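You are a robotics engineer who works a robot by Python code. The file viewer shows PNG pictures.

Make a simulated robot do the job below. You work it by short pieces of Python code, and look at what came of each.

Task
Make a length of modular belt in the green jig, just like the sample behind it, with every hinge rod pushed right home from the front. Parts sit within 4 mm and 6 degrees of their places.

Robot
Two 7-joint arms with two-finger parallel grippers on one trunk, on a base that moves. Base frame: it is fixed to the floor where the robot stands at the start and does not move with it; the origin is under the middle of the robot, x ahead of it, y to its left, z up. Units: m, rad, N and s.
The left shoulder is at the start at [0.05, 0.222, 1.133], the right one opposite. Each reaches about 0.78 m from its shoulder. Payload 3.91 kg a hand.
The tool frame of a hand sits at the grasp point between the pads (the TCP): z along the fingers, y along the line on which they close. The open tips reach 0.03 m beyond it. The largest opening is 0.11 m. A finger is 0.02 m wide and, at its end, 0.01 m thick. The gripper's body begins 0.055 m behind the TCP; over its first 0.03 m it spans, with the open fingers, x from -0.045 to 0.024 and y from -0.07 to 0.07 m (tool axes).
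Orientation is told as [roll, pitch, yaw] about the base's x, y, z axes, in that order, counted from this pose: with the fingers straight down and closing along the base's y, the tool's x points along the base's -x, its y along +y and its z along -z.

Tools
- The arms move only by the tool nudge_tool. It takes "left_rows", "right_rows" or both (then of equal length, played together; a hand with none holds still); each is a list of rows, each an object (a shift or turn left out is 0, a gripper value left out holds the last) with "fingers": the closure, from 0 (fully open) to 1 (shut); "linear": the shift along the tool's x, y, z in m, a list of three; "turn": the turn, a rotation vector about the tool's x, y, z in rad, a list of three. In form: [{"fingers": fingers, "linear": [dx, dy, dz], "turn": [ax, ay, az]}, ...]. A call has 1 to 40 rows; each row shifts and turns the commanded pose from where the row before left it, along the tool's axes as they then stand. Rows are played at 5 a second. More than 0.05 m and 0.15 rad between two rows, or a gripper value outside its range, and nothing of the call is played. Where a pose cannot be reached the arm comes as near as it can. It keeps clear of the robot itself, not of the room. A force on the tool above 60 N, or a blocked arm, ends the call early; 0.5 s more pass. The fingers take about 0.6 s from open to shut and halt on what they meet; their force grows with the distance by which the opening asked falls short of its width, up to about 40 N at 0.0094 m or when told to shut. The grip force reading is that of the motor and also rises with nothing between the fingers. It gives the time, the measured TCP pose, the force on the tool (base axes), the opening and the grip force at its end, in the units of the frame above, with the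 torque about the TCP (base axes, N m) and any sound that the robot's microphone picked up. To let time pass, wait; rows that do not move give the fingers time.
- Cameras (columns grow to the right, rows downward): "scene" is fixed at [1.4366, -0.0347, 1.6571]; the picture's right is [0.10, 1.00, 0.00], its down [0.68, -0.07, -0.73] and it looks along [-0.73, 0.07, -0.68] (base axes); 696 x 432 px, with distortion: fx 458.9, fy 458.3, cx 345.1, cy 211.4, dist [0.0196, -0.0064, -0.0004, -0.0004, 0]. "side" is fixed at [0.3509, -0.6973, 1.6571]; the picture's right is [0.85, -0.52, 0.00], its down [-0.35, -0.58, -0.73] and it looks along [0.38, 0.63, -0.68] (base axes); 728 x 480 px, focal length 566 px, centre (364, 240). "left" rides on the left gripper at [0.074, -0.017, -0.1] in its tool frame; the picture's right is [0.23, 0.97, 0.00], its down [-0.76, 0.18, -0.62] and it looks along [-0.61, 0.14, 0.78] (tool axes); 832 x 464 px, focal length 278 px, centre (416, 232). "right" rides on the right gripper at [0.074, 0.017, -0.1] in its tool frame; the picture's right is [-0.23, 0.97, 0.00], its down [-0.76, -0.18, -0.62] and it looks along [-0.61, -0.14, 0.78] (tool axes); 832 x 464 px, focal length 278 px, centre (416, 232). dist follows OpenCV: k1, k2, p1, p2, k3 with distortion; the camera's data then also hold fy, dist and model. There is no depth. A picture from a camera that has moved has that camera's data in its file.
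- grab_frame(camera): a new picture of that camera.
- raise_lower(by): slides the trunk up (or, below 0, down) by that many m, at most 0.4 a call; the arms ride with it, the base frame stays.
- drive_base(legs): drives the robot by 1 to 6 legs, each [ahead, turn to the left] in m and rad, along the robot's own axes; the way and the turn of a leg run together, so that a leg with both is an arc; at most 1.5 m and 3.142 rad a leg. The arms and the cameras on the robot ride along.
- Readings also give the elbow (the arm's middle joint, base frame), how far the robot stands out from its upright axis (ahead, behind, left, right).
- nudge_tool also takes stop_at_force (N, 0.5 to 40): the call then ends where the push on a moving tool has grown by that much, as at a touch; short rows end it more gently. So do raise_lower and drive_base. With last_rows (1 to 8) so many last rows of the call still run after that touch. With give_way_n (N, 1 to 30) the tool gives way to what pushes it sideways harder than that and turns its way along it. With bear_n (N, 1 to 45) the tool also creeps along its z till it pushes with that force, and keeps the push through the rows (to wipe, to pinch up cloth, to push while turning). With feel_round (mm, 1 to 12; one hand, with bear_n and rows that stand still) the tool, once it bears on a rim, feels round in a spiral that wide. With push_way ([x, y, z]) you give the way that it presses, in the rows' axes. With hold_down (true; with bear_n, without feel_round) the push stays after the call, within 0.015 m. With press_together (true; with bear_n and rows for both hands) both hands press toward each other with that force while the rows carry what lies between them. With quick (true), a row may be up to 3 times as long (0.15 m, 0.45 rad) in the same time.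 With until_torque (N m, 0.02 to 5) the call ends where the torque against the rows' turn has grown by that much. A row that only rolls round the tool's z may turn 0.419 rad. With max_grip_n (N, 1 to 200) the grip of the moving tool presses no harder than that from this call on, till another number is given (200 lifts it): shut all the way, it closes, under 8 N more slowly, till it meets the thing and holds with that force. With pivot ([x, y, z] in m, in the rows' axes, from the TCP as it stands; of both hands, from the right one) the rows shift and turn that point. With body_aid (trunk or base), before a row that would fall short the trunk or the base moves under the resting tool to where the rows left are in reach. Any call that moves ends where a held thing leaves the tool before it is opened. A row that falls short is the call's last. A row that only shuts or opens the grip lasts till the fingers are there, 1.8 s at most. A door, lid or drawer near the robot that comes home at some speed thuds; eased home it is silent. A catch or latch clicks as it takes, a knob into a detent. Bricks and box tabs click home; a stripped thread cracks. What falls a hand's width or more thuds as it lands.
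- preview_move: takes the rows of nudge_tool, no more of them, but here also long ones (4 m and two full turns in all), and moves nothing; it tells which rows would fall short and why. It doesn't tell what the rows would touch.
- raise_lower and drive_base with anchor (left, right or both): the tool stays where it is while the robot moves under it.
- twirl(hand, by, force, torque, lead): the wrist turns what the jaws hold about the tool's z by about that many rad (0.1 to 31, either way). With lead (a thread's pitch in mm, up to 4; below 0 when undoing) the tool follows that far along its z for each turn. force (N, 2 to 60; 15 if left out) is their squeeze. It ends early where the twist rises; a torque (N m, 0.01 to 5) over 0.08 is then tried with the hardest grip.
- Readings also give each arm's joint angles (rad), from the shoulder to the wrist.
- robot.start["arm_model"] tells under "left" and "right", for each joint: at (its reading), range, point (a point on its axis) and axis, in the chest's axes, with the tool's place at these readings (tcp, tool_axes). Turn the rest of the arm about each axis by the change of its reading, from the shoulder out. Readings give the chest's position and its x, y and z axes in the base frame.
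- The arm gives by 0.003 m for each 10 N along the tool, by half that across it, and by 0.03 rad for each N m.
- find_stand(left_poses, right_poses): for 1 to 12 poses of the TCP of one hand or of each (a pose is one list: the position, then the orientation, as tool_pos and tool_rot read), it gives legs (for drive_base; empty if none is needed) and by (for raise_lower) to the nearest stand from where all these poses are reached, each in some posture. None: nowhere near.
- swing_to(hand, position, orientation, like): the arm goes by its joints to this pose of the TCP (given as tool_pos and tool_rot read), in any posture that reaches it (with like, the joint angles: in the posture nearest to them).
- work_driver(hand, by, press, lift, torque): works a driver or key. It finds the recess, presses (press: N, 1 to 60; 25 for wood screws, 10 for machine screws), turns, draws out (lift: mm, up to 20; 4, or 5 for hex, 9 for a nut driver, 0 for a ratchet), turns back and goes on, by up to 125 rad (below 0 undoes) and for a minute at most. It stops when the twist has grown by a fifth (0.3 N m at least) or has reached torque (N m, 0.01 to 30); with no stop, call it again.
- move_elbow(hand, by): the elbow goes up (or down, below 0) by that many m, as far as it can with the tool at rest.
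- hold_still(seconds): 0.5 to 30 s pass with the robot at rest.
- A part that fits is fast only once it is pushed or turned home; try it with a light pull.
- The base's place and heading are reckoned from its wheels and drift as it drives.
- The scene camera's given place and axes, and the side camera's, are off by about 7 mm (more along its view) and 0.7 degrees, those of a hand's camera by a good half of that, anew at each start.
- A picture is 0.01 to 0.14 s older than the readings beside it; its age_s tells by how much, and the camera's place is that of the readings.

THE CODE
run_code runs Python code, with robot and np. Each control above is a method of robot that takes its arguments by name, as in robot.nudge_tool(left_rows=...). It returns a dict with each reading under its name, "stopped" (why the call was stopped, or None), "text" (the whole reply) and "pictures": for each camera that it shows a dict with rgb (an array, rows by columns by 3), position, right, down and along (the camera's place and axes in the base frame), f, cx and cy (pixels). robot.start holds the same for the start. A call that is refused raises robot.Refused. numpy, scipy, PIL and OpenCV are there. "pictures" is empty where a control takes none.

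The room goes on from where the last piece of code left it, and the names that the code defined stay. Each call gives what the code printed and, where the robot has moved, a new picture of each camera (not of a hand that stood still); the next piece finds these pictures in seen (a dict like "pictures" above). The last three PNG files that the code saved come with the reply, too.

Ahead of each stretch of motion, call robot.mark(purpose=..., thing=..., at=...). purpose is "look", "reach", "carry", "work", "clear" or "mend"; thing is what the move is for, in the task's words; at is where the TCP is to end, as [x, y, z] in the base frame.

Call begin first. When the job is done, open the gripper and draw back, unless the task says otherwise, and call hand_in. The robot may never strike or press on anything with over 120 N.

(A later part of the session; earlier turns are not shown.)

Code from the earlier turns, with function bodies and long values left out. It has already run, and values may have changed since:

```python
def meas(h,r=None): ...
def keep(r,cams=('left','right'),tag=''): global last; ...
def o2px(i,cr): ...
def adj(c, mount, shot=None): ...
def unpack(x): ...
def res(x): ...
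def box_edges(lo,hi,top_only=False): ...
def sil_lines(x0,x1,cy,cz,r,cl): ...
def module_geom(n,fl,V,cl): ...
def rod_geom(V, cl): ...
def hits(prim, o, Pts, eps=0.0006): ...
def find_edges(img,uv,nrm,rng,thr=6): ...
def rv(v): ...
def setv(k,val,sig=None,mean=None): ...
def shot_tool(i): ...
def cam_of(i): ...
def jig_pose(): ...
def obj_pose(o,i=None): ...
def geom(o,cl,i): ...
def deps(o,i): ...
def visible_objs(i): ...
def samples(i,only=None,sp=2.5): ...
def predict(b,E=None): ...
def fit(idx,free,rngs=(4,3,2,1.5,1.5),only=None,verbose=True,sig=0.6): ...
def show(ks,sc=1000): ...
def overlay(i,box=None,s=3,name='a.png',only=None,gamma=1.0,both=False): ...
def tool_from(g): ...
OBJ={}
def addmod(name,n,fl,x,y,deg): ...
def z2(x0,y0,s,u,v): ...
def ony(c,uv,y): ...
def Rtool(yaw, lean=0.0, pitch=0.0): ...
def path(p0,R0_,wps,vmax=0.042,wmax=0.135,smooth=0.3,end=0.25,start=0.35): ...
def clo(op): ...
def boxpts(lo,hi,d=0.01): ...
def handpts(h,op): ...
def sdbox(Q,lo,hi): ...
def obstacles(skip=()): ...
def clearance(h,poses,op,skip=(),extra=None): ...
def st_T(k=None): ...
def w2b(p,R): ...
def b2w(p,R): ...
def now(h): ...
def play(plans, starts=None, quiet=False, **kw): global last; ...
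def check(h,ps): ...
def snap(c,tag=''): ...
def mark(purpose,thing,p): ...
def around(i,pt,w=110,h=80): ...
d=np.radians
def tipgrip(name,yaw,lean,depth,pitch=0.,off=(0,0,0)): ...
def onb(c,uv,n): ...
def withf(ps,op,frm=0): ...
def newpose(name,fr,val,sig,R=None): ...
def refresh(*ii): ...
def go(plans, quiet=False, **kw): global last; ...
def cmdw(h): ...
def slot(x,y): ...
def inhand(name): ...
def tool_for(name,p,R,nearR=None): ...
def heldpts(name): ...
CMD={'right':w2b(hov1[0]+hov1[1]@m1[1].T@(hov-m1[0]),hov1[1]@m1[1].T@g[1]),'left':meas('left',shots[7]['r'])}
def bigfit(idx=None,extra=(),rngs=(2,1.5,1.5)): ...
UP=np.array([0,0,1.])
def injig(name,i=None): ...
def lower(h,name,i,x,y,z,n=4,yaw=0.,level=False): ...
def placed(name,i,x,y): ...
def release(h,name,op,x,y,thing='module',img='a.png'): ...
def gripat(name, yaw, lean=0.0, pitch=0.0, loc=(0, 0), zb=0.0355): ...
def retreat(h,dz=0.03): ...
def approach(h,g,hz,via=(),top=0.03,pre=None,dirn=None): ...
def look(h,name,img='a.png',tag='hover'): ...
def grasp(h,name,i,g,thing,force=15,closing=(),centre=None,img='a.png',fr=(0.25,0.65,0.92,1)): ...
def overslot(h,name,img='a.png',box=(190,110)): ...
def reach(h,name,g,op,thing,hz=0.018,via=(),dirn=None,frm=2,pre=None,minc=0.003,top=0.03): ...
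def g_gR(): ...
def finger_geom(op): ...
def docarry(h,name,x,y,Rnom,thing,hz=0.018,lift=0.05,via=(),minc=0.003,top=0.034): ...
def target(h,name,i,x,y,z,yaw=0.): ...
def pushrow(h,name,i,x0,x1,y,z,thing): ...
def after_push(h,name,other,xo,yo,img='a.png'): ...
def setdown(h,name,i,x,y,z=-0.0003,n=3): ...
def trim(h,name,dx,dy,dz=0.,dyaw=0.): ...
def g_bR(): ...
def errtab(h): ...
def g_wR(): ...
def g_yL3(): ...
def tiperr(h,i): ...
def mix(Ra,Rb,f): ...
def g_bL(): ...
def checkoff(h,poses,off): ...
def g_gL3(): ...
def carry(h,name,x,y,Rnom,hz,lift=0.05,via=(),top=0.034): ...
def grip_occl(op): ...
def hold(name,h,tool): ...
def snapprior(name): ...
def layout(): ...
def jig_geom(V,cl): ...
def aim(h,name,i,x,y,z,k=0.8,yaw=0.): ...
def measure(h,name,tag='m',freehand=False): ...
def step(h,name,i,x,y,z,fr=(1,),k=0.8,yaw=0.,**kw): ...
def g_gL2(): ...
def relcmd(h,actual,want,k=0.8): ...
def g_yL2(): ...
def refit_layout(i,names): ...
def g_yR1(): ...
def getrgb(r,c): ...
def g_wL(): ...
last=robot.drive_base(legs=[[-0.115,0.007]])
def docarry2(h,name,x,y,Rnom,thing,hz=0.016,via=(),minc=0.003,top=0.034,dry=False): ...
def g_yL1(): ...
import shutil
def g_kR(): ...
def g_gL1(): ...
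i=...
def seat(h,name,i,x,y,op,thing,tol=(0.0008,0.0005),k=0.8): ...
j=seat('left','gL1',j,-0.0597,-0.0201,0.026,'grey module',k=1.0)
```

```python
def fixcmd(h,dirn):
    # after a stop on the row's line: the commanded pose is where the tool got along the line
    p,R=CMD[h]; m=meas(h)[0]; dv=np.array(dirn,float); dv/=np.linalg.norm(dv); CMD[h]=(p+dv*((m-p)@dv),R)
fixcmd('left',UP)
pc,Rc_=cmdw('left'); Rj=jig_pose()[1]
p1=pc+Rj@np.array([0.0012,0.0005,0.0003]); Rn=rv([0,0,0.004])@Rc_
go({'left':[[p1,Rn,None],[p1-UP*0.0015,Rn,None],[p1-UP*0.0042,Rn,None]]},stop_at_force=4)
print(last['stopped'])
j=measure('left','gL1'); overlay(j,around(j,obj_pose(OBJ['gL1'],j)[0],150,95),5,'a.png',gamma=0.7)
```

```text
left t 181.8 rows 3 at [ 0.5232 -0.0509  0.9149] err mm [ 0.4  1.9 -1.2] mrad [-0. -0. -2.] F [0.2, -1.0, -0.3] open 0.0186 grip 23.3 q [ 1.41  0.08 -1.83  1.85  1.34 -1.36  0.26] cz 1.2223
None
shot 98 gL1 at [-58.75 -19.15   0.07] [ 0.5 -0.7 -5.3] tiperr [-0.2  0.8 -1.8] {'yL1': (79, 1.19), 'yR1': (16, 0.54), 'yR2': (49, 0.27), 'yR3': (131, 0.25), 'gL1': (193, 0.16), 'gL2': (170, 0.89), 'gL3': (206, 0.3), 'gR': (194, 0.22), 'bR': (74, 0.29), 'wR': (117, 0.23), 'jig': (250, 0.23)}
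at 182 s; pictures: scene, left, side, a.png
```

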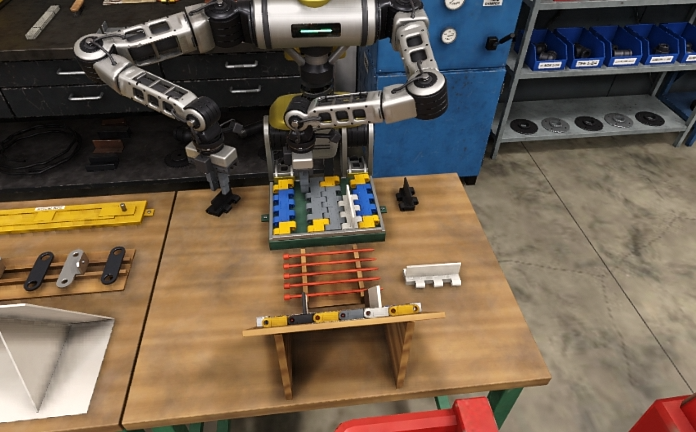

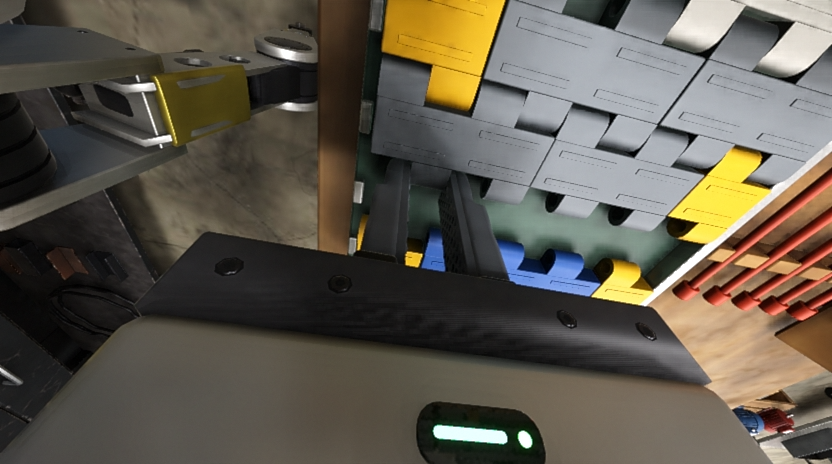

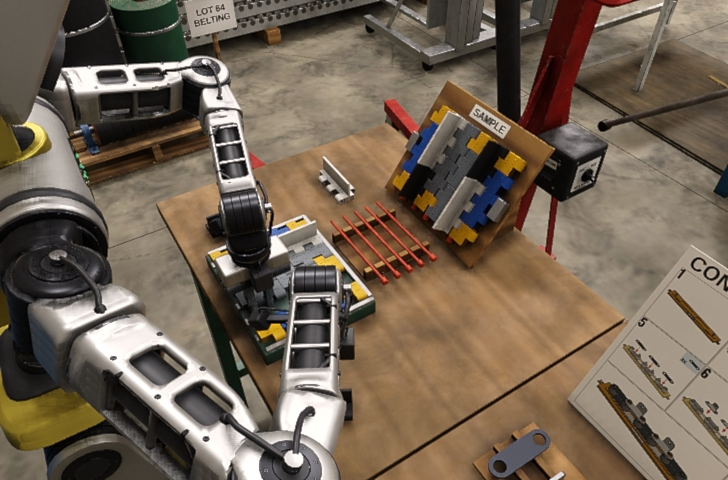

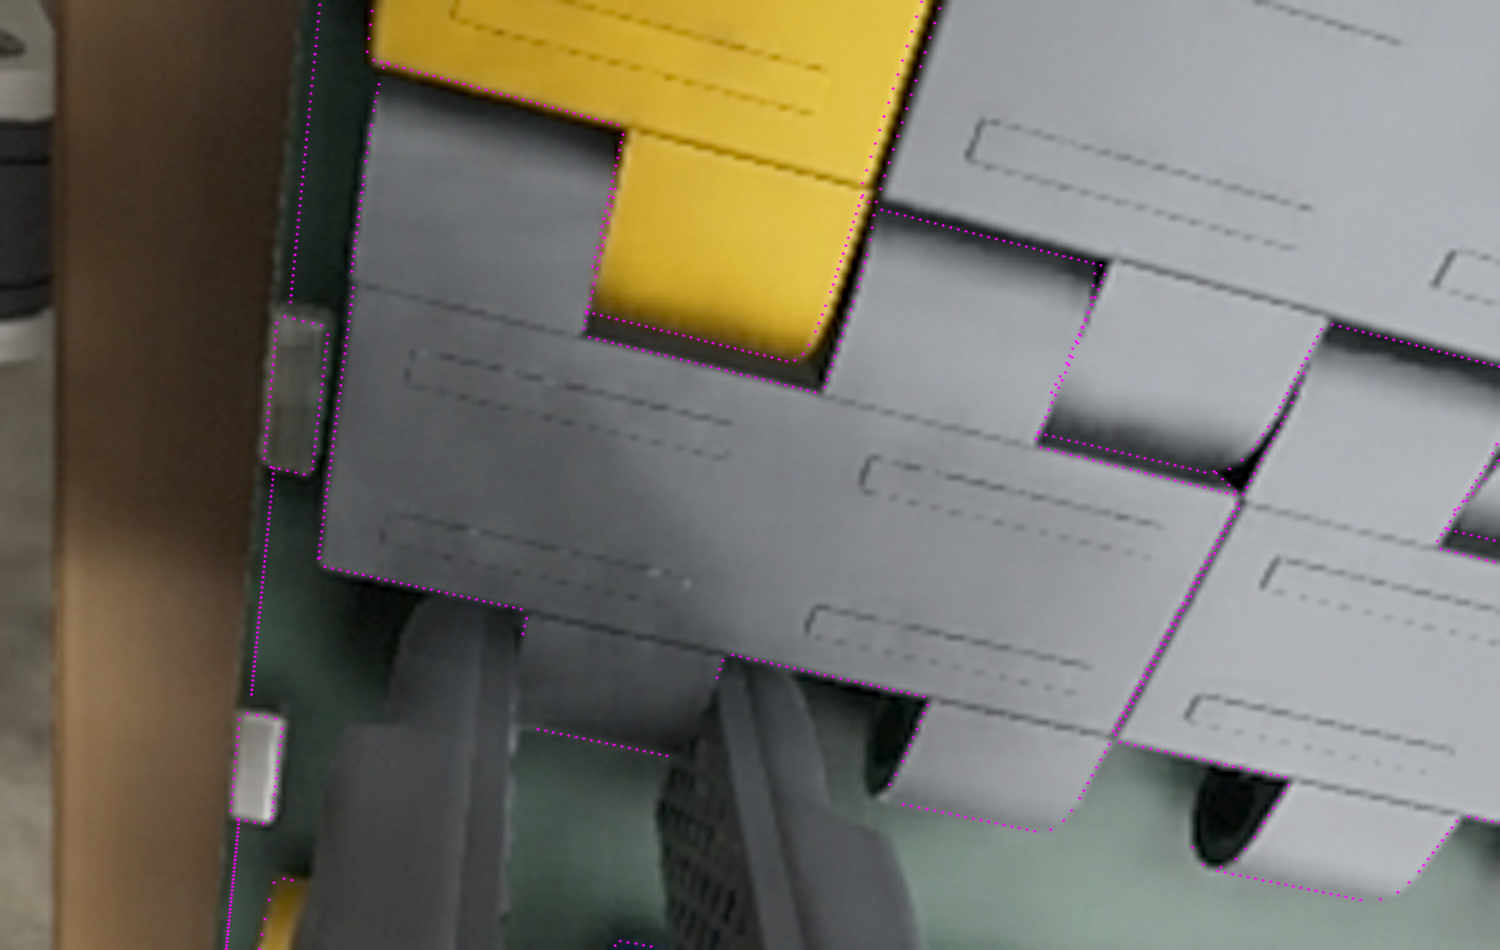

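```python
refit_layout(j,['yL1','gL2','gR','gL3','wR'])
j=trim('left','gL1',-0.0007,-0.0006,0.0002,dyaw=0.003)
l,e=injig('gL1',j)
if abs(l[1]+0.0199)<0.0005 and l[2]<0.001 and abs(l[0]+0.0596)<0.0007:
    i=release('left','gL1',0.026,l[0],l[1],'grey module'); refit_layout(i,['yL1','gL2','gR','gL3','gL1','yR3'])
```

```text
yL1 [-79.26  20.63  -0.36]; yL2 [-80.26 100.43   3.3 ]; yL3 [ 80.71 100.26   2.06]; yR1 [ -79.74 -100.4    -2.37]; yR2 [ 80.74 -99.49   3.06]; yR3 [ 80.19 -19.69  -1.98]; gL2 [-19.31  20.16  -3.91]; gL3 [60.44 20.19  1.32]; gR [ 20.55 -19.93  -3.08]; bL [  0.48 100.06   3.37]; bR [   0.79 -100.4     2.74]; wR [40.28 60.43  4.52]; 
left t 182.9 rows 1 at [ 0.5217 -0.0531  0.9147] err mm [-0.4  0.3 -1.6] mrad [ 1. -1.  3.] F [0.7, 0.0, 0.2] open 0.0186 grip 22.8 q [ 1.4   0.07 -1.83  1.85  1.33 -1.36  0.27] cz 1.2223
shot 99 now at [-59.98 -20.14  -0.06] [-0.1  0.5  3.2]
left t 183.5 rows 1 at [ 0.5215 -0.0531  0.9147] err mm [-0.6  0.3 -1.6] mrad [ 1. -1.  1.] F [0.8, -0.1, -0.1] open 0.0265 grip 0.0 q [ 1.4   0.07 -1.83  1.85  1.33 -1.36  0.27] cz 1.2223
gL1 lies at [-60.05 -20.03   5.25] fit (248, np.float64(0.21822141017762264))
yL1 [-79.38  20.64   0.19]; yL2 [-80.26 100.43   3.3 ]; yL3 [ 80.71 100.26   2.06]; yR1 [ -79.74 -100.4    -2.37]; yR2 [ 80.74 -99.49   3.06]; yR3 [ 80.08 -19.77  -3.51]; gL1 [-60.11 -20.02   5.04]; gL2 [-19.35  20.19  -5.03]; gL3 [60.42 20.19  1.11]; gR [ 20.51 -19.92  -3.48]; bL [  0.48 100.06   3.37]; bR [   0.79 -100.4     2.74]; wR [40.28 60.43  4.52];
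at 184 s; pictures: scene, left, side, a.png
```

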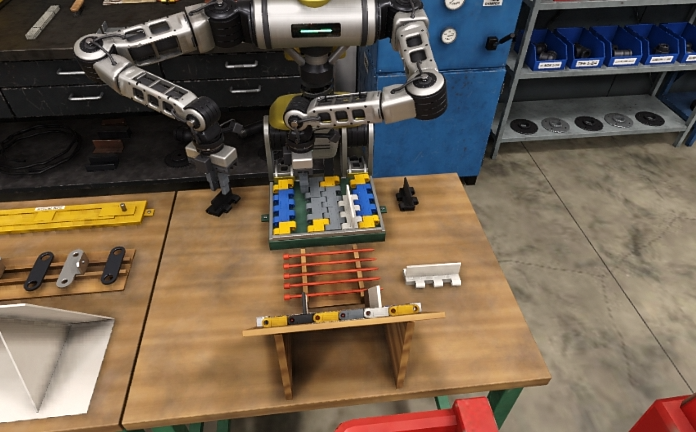

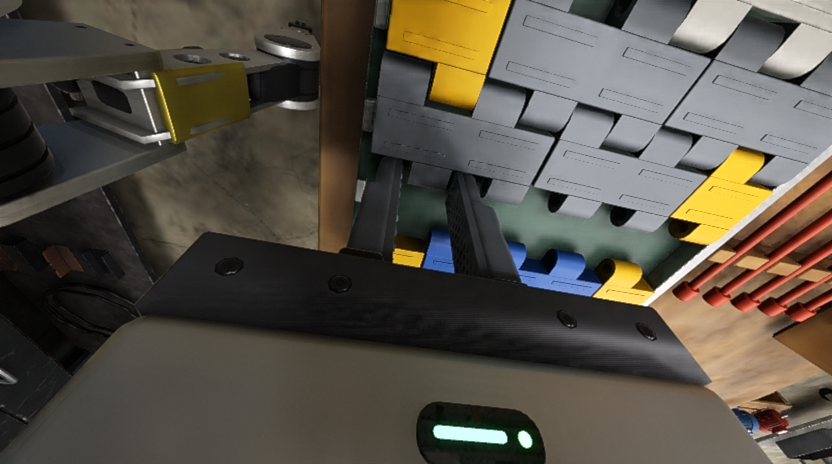

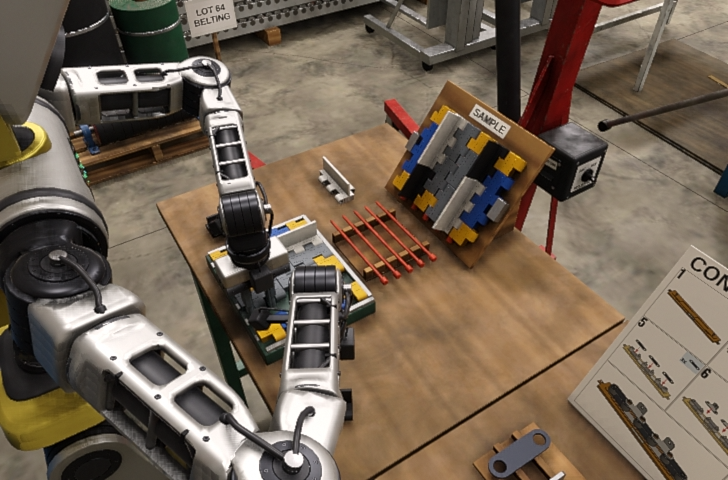

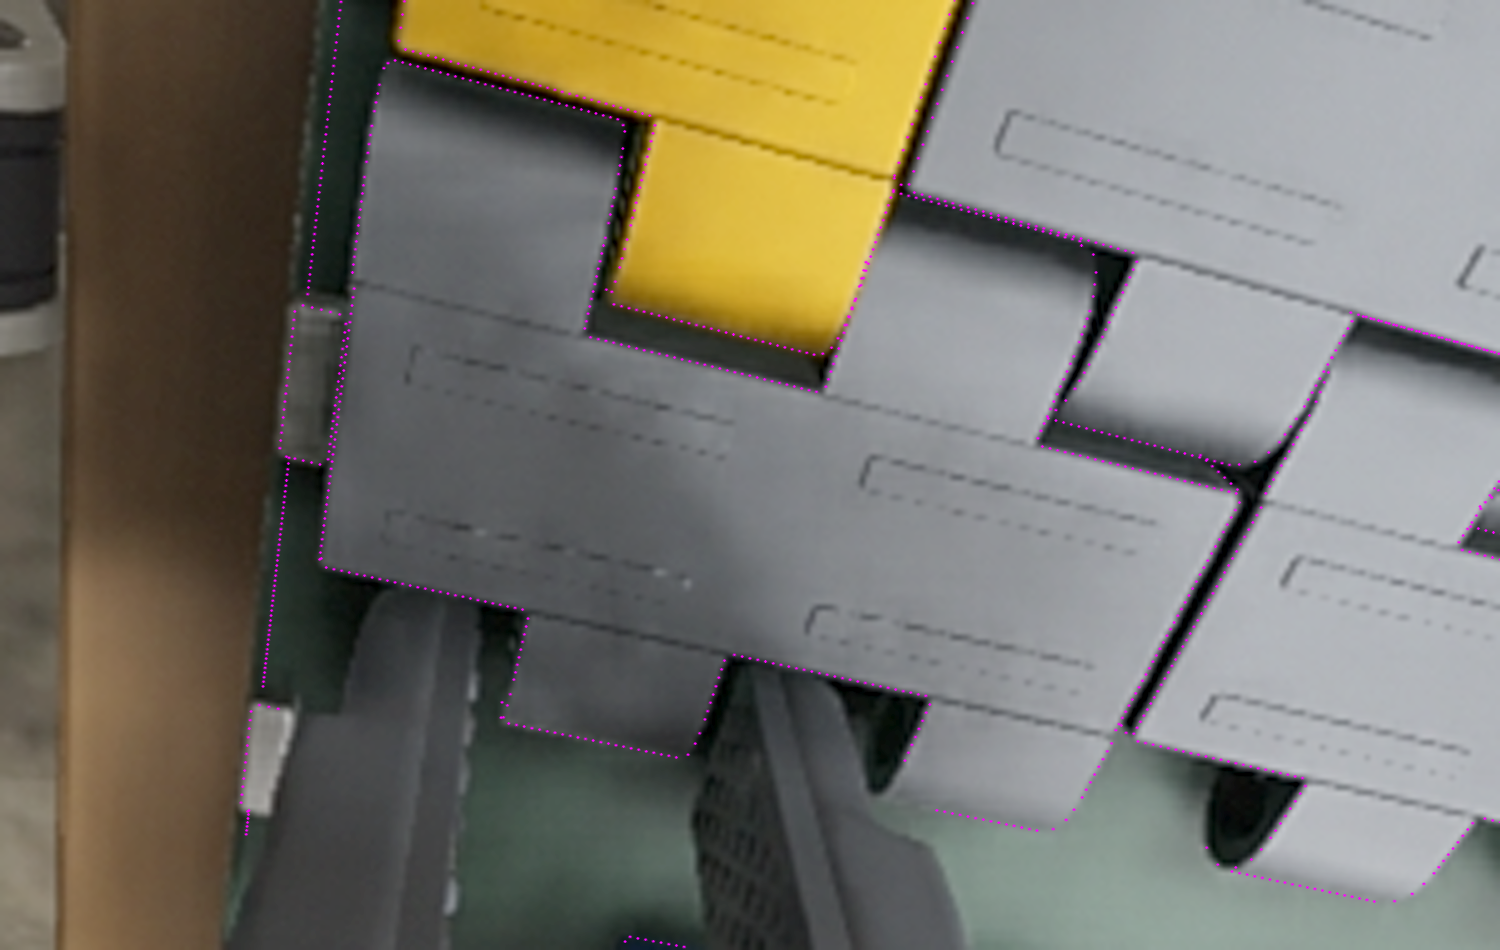

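```python
g=g_wL(); print(g[0])
iL=reach('left','wL',g,0.022,'white flight module',hz=0.03,top=0.025,pre=retreat('left',0.045),via=[(np.array([0.56,-0.01,0.99]),Rtool(d(-90))),(np.array([0.77,0.185,0.99]),Rtool(d(-90)))],frm=3)
shutil.copy('a.png','b.png')
iR=look('right','kR',img=None)
jR=grasp('right','kR',iR,g_kR(),'black flight module',force=25,centre=(0,0),img='a.png')
```

```text
[0.8209 0.2181 0.9049]
16 way [('fingers', 0.0116, 'wL', 12), ('body', 0.0819, 'sample', 12)] at grip [('fingers', 0.0087, 'wL', 0), ('body', 0.0608, 'wL', 0)] every row is in reach
left t 187.2 rows 16 at [0.8208 0.218  0.9345] err mm [-0.1 -0.  -0.4] mrad [ 4. -0.  3.] F [-0.8, 0.0, 0.4] open 0.0223 grip 0.0 q [ 1.42  0.42 -1.65  0.86  1.55 -1.37 -1.12] cz 1.2267
shot 101 corr [ 0.7  1.   0.6 -0.5 -0.   0. ] wL moved [-0.02 -0.05  2.2 ] fit (264, np.float64(0.1450233906507519))
shot 102 corr [-0.1  0.1 -0.  -1.   0.5  0.9] kR moved [ 0.01 -0.01 -0.14] fit (191, np.float64(0.21535660699008197))
go 30.4 side [-0.7 -1.6  0. ]
right t 189.7 rows 5 at [ 0.5384 -0.2632  0.904 ] err mm [ 1.3  2.7 -0.6] mrad [ 4. -1. -1.] F [0.4, 0.2, 1.1] open 0.0037 grip 25.0 q [ 1.25  1.24 -1.7   2.25  1.2  -1.3   1.57] cz 1.2168
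actual-want [ 0.3  1.1 -0.8] [ 2. -1. -1.]
in hand [ 0.1 -0.  55.4  1.9  0.6  1.3] was [ 0.3 -0.  55.2] {(103, 'kR'): (159, np.float64(0.16097421199082956))}
at 190 s; pictures: scene, right, left, side, b.png, a.png
```

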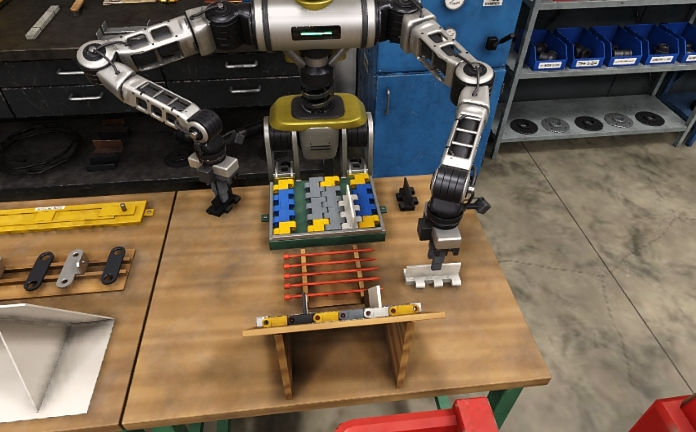

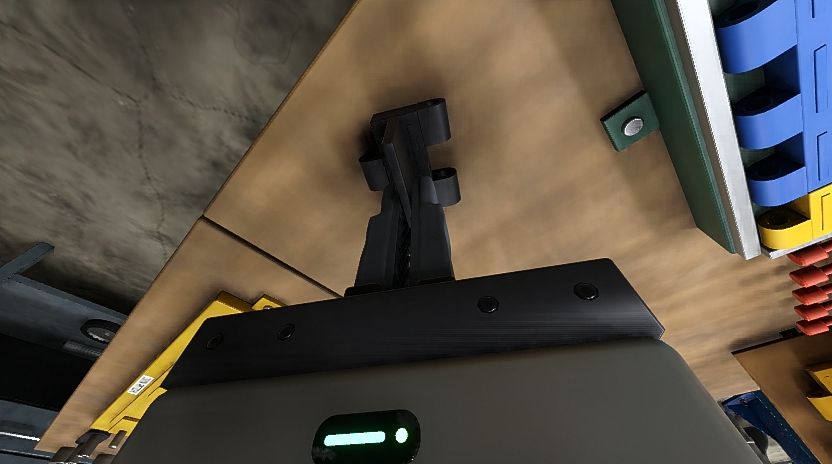

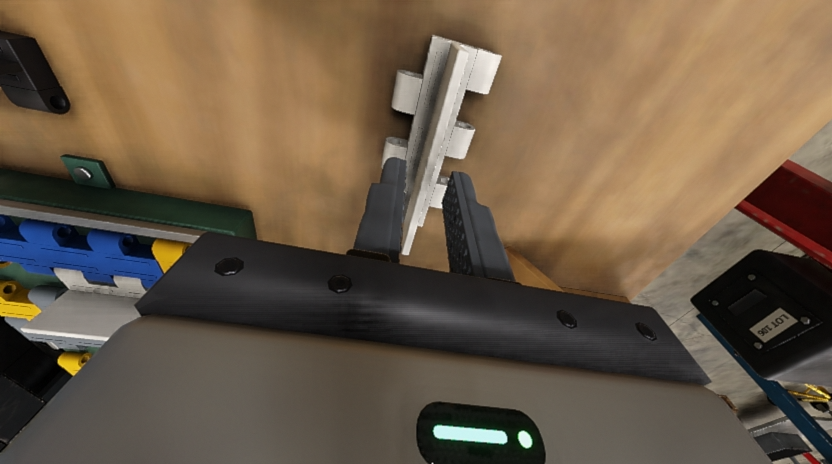

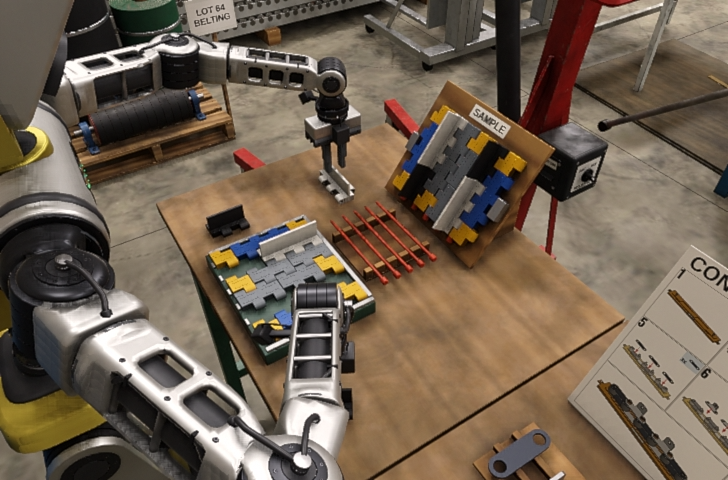

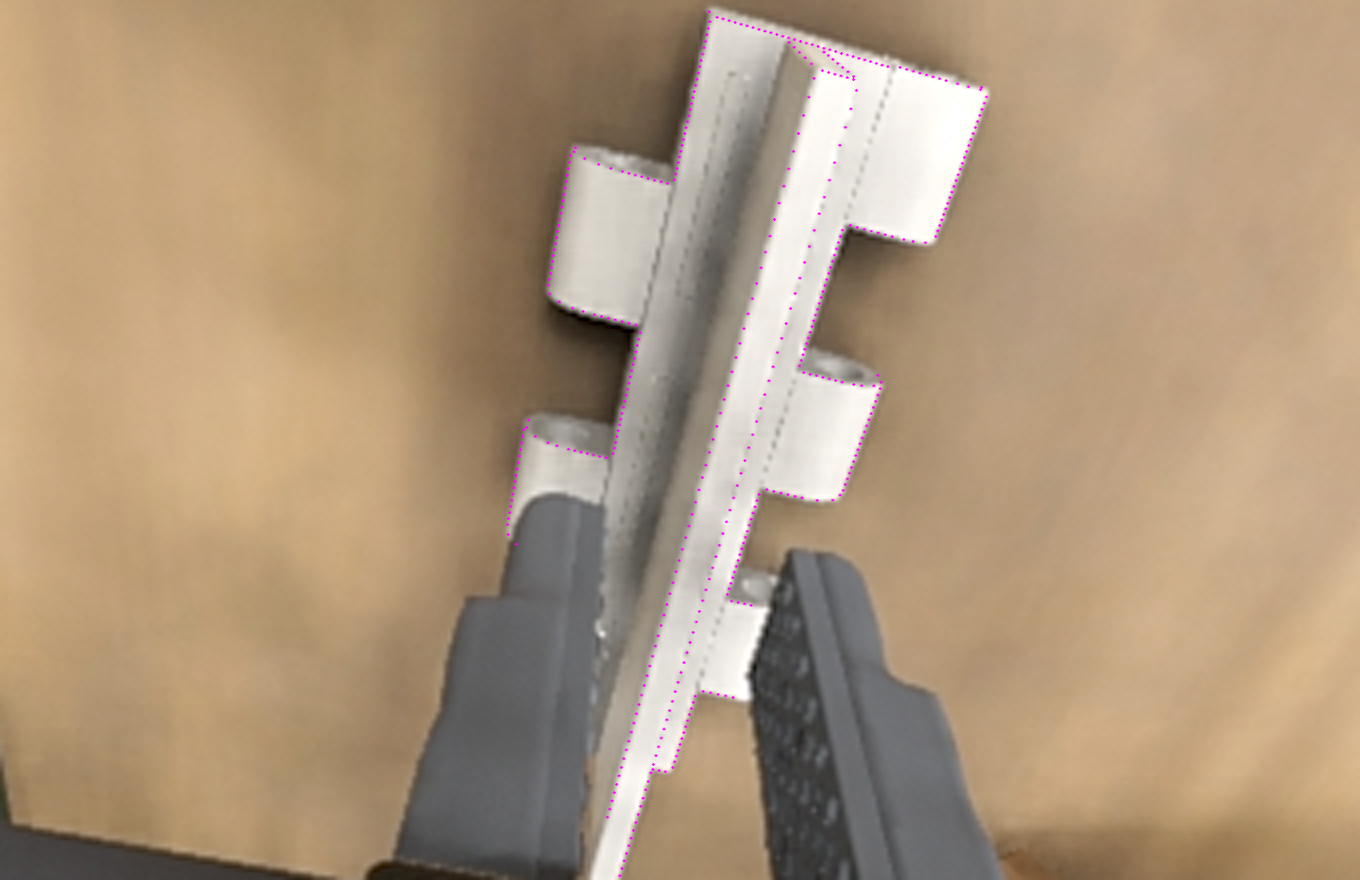

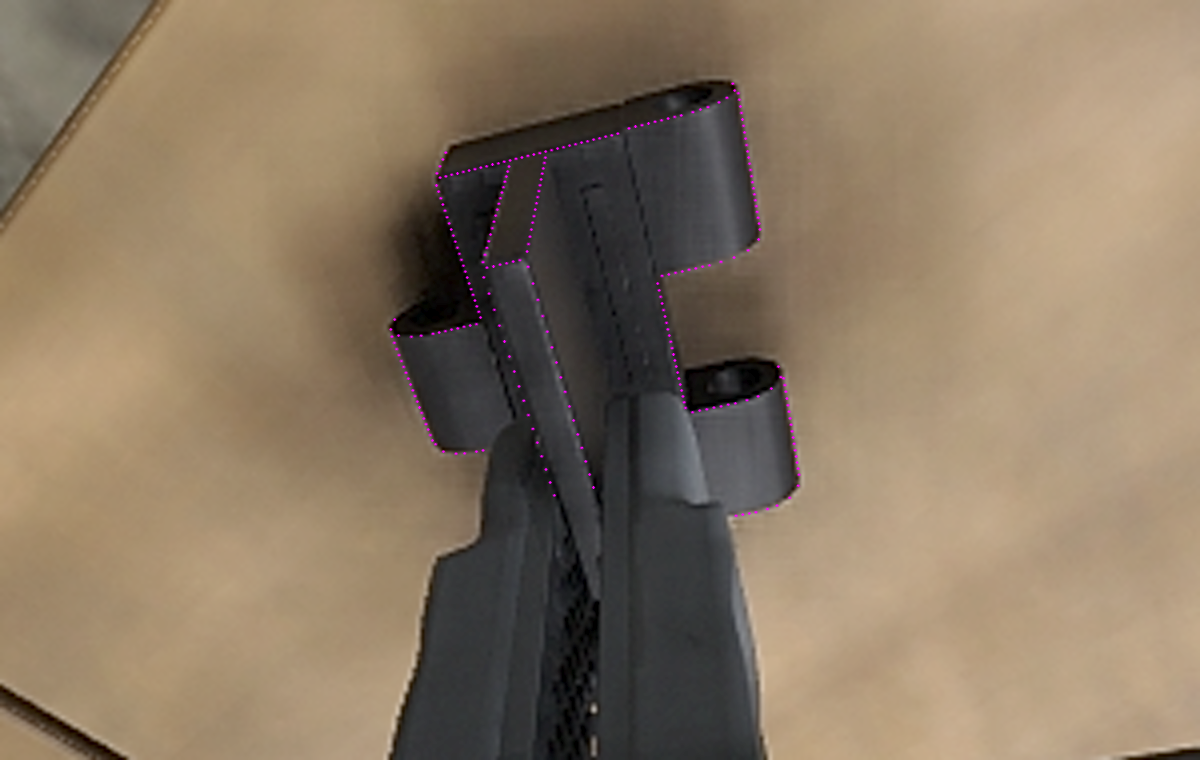

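```python
i=docarry('right','kR',0.06045,-0.0598,Rtool(0),'black flight module',hz=0.016,lift=0.065,via=[(np.array([0.59,-0.17,0.985]),Rtool(d(-12)))],top=0.03)
```

```text
13 [('fingers', 0.0278, 'gR', 11), ('body', 0.0977, 'wR', 11), ('held', 0.0024, 'bR', 11)] every row is in reach
Traceback (most recent call last):
  File "code101", line 1, in <module>
    i=docarry('right','kR',0.06045,-0.0598,Rtool(0),'black flight module',hz=0.016,lift=0.065,via=[(np.array([0.59,-0.17,0.985]),Rtool(d(-12)))],top=0.03)
  File "code36", line 19, in docarry
    assert min(x_[1] for x_ in c_)>minc and t.startswith('every')
           ^^^^^^^^^^^^^^^^^^^^^^^^^^^^^^^^^^^^^^^^^^^^^^^^^^^^^^
AssertionError
at 190 s; pictures: scene, side
```

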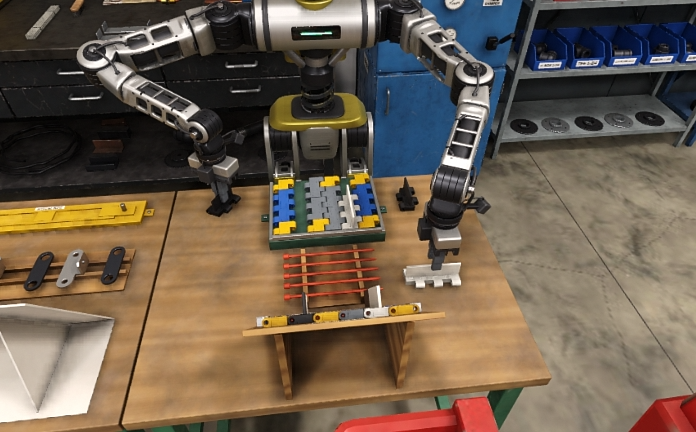

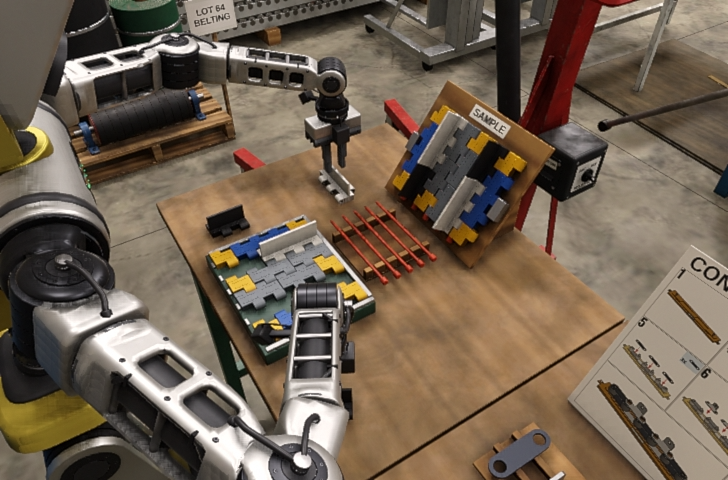

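```python
i=docarry('right','kR',0.06045,-0.0598,Rtool(0),'black flight module',hz=0.017,lift=0.065,via=[(np.array([0.59,-0.17,0.985]),Rtool(d(-12)))],top=0.03)
```

```text
13 [('fingers', 0.0288, 'gR', 11), ('body', 0.0985, 'wR', 11), ('held', 0.0034, 'bR', 11)] every row is in reach
right t 192.6 rows 13 at [ 0.6526 -0.0628  0.9523] err mm [0.8 0.8 1.3] mrad [ 4. -3. -1.] F [-1.0, -0.1, -0.3] open 0.0037 grip 24.7 q [ 1.39  0.44 -1.6   1.72  1.39 -1.49  1.27] cz 1.2206
shot 104 corr [ 0.1  1.1 -0.1 -0.4  0.6  0.4] slip [-0.2  0.   0.3 -1.8  0.9 -1.2] 
  in jig [ 60.88 -58.48  17.84] [ 1.4 -1.7 -1.4] {'yL3': (77, 0.12), 'yR2': (45, 0.16), 'yR3': (66, 0.3), 'gL2': (73, 0.24), 'gL3': (161, 0.21), 'gR': (154, 0.15), 'bL': (77, 0.1), 'bR': (200, 0.13), 'wL': (96, 0.32), 'wR': (197, 0.21), 'kR': (160, 0.24), 'jig': (338, 0.23)}
at 193 s; pictures: scene, right, side, a.png
```

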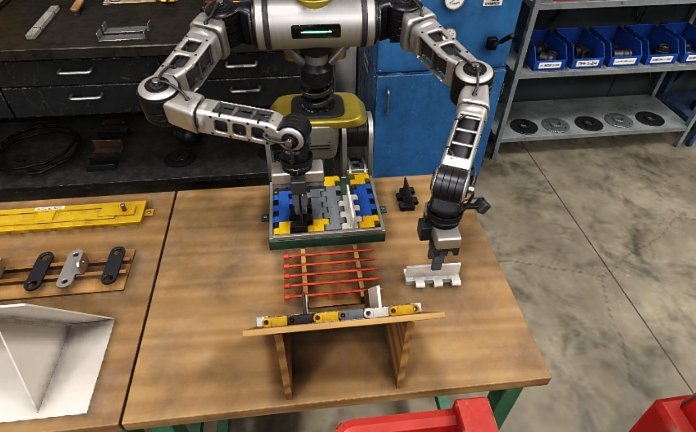

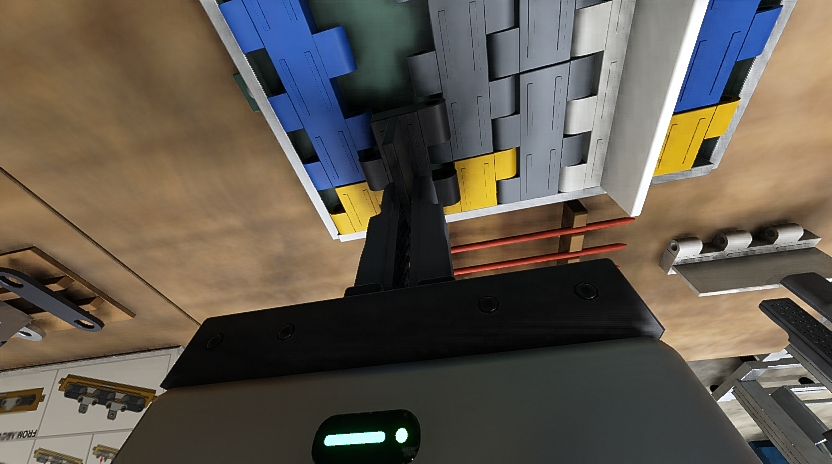

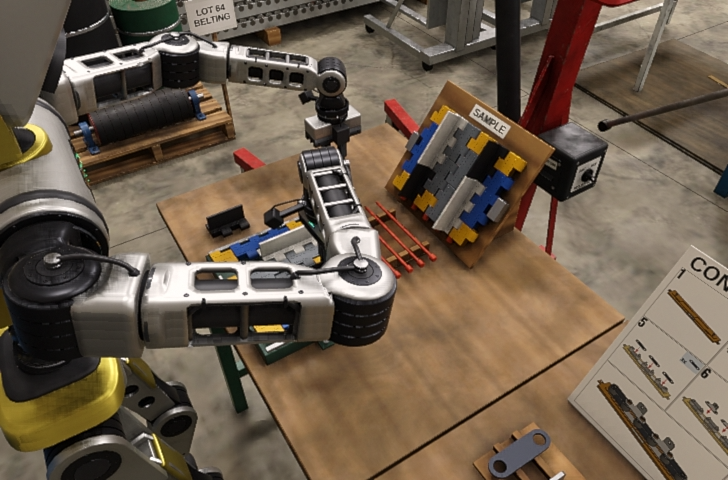

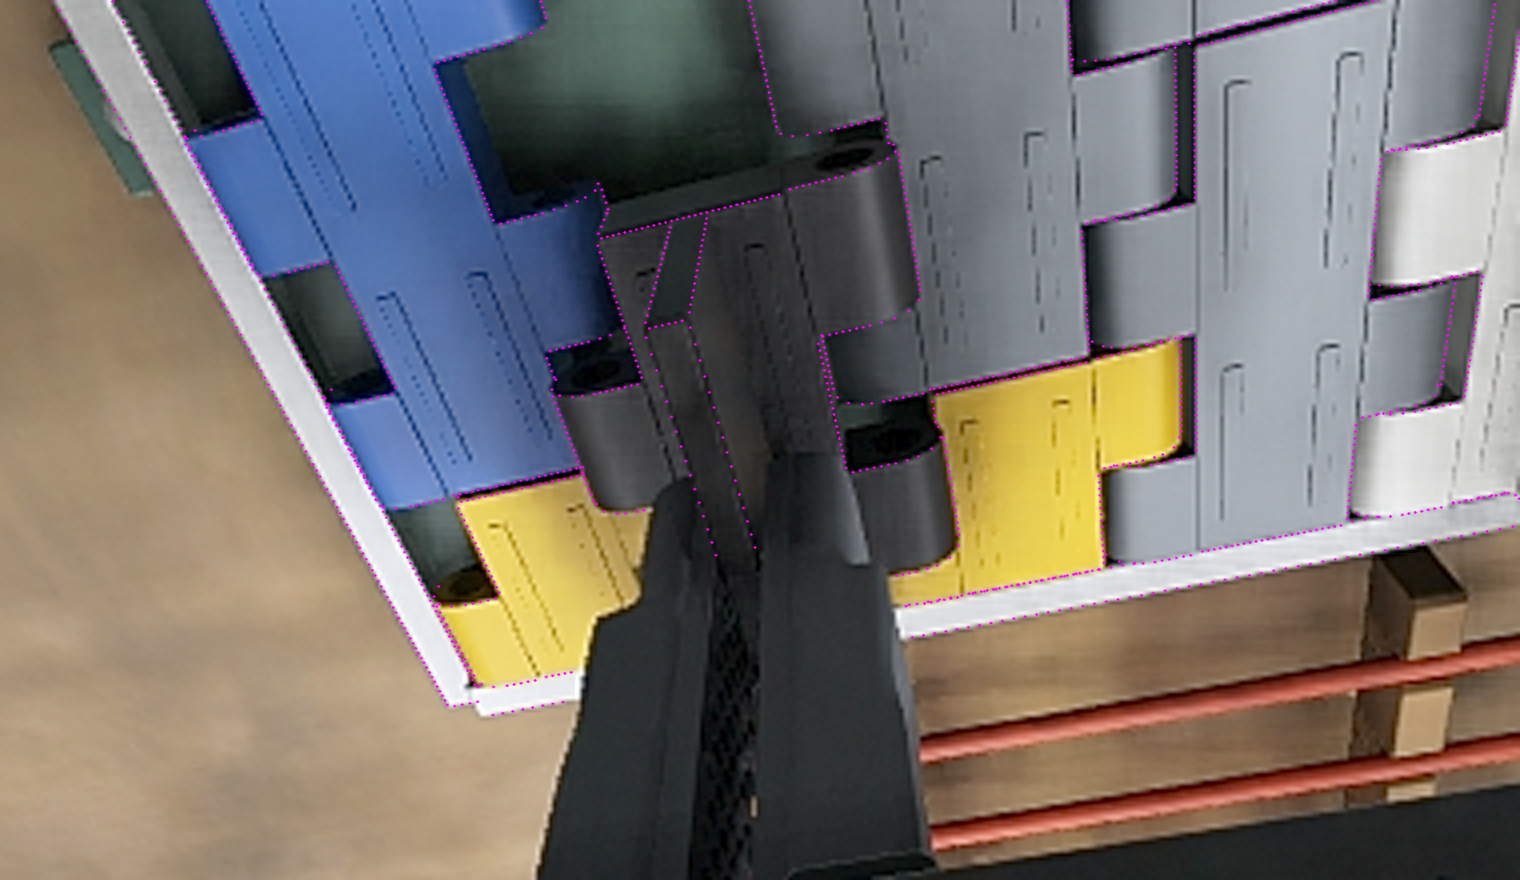

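```python
refit_layout(i,['yR3','gR','bR','yR2','gL2','gL3'])
j=step('right','kR',i,0.06045,-0.0598,0.0148)
```

```text
yL1 [-79.38  20.64   0.19]; yL2 [-80.26 100.43   3.3 ]; yL3 [ 80.71 100.26   2.06]; yR1 [ -79.74 -100.4    -2.37]; yR2 [ 80.79 -99.69   2.29]; yR3 [ 80.39 -19.83  -3.28]; gL1 [-60.11 -20.02   5.04]; gL2 [-19.27  20.12  -7.66]; gL3 [60.56 20.14 -0.76]; gR [ 20.55 -20.04  -3.84]; bL [  0.48 100.06   3.37]; bR [   0.8  -100.48    3.  ]; wR [40.28 60.43  4.52]; 
right t 193.1 rows 1 at [ 0.6521 -0.0644  0.9493] err mm [0.6 0.2 1.2] mrad [ 3. -3. -2.] F [-0.7, 0.3, -0.7] open 0.0037 grip 25.0 q [ 1.38  0.44 -1.6   1.72  1.38 -1.48  1.27] cz 1.2206
shot 105 kR at [ 60.7  -59.44  14.49] [ 1.4 -0.8 -1.5] tiperr [0.8 1.3 1. ] {'yL3': (75, 0.16), 'yR2': (45, 0.15), 'yR3': (73, 0.18), 'gL2': (71, 0.15), 'gL3': (159, 0.17), 'gR': (166, 0.16), 'bL': (79, 0.12), 'bR': (201, 0.12), 'wL': (94, 0.39), 'wR': (202, 0.18), 'kR': (161, 0.26), 'jig': (329, 0.19)}
at 193 s; pictures: scene, right, side
```

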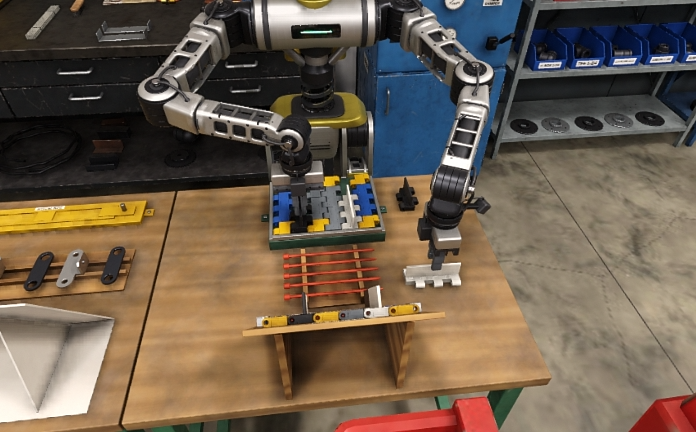

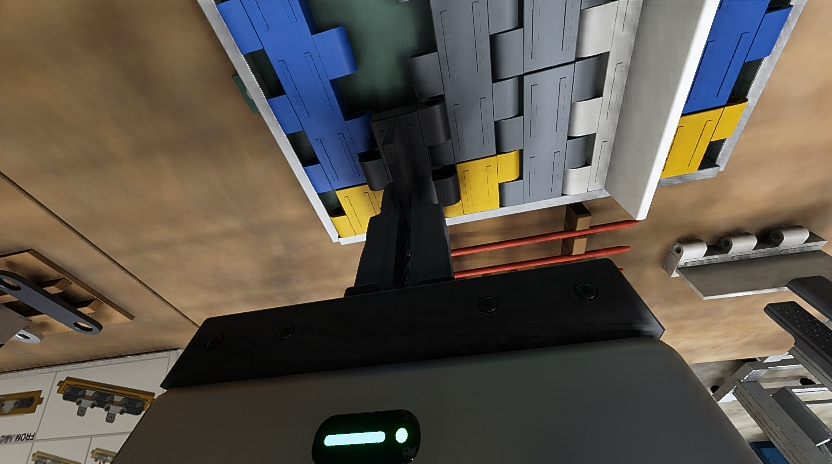

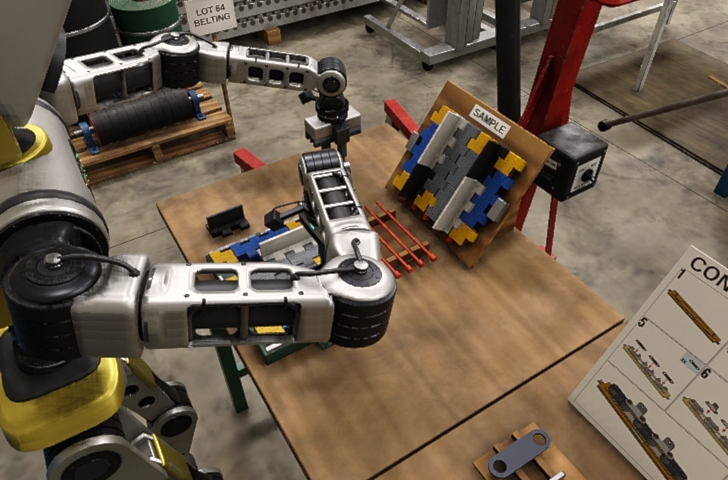

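```python
j=seat('right','kR',j,0.06055,-0.0599,0.016,'black flight module',k=0.9)
if last['stopped']: fixcmd('right',UP)
```

```text
right t 194.5 rows 5 at [ 0.653  -0.062   0.9356] err mm [1.6 2.9 1.4] mrad [ 4. -4. -4.] F [-0.4, -0.4, -0.4] open 0.0037 grip 24.7 q [ 1.36  0.44 -1.62  1.71  1.36 -1.46  1.26] cz 1.2206
shot 106 kR at [ 60.85 -59.6    0.9 ] [ 1.8 -1.2 -2. ] tiperr [1.  1.4 1.3] {'yL3': (74, 0.22), 'yR2': (52, 0.14), 'yR3': (82, 0.16), 'gL2': (77, 0.16), 'gL3': (173, 0.16), 'gR': (193, 0.23), 'bL': (67, 0.13), 'bR': (217, 0.15), 'wL': (65, 0.37), 'wR': (228, 0.14), 'kR': (154, 0.37), 'jig': (343, 0.16)} 
stopped None
right t 195.1 rows 1 at [ 0.653  -0.0619  0.9355] err mm [1.6 3.  1.3] mrad [ 6. -4. -4.] F [0.0, 0.2, -0.4] open 0.0161 grip 0.1 q [ 1.36  0.44 -1.62  1.71  1.36 -1.46  1.26] cz 1.2206
kR lies at [ 60.81 -59.38  -6.68] fit (168, np.float64(0.4053300246596214))
at 195 s; pictures: scene, right, side, a.png
```

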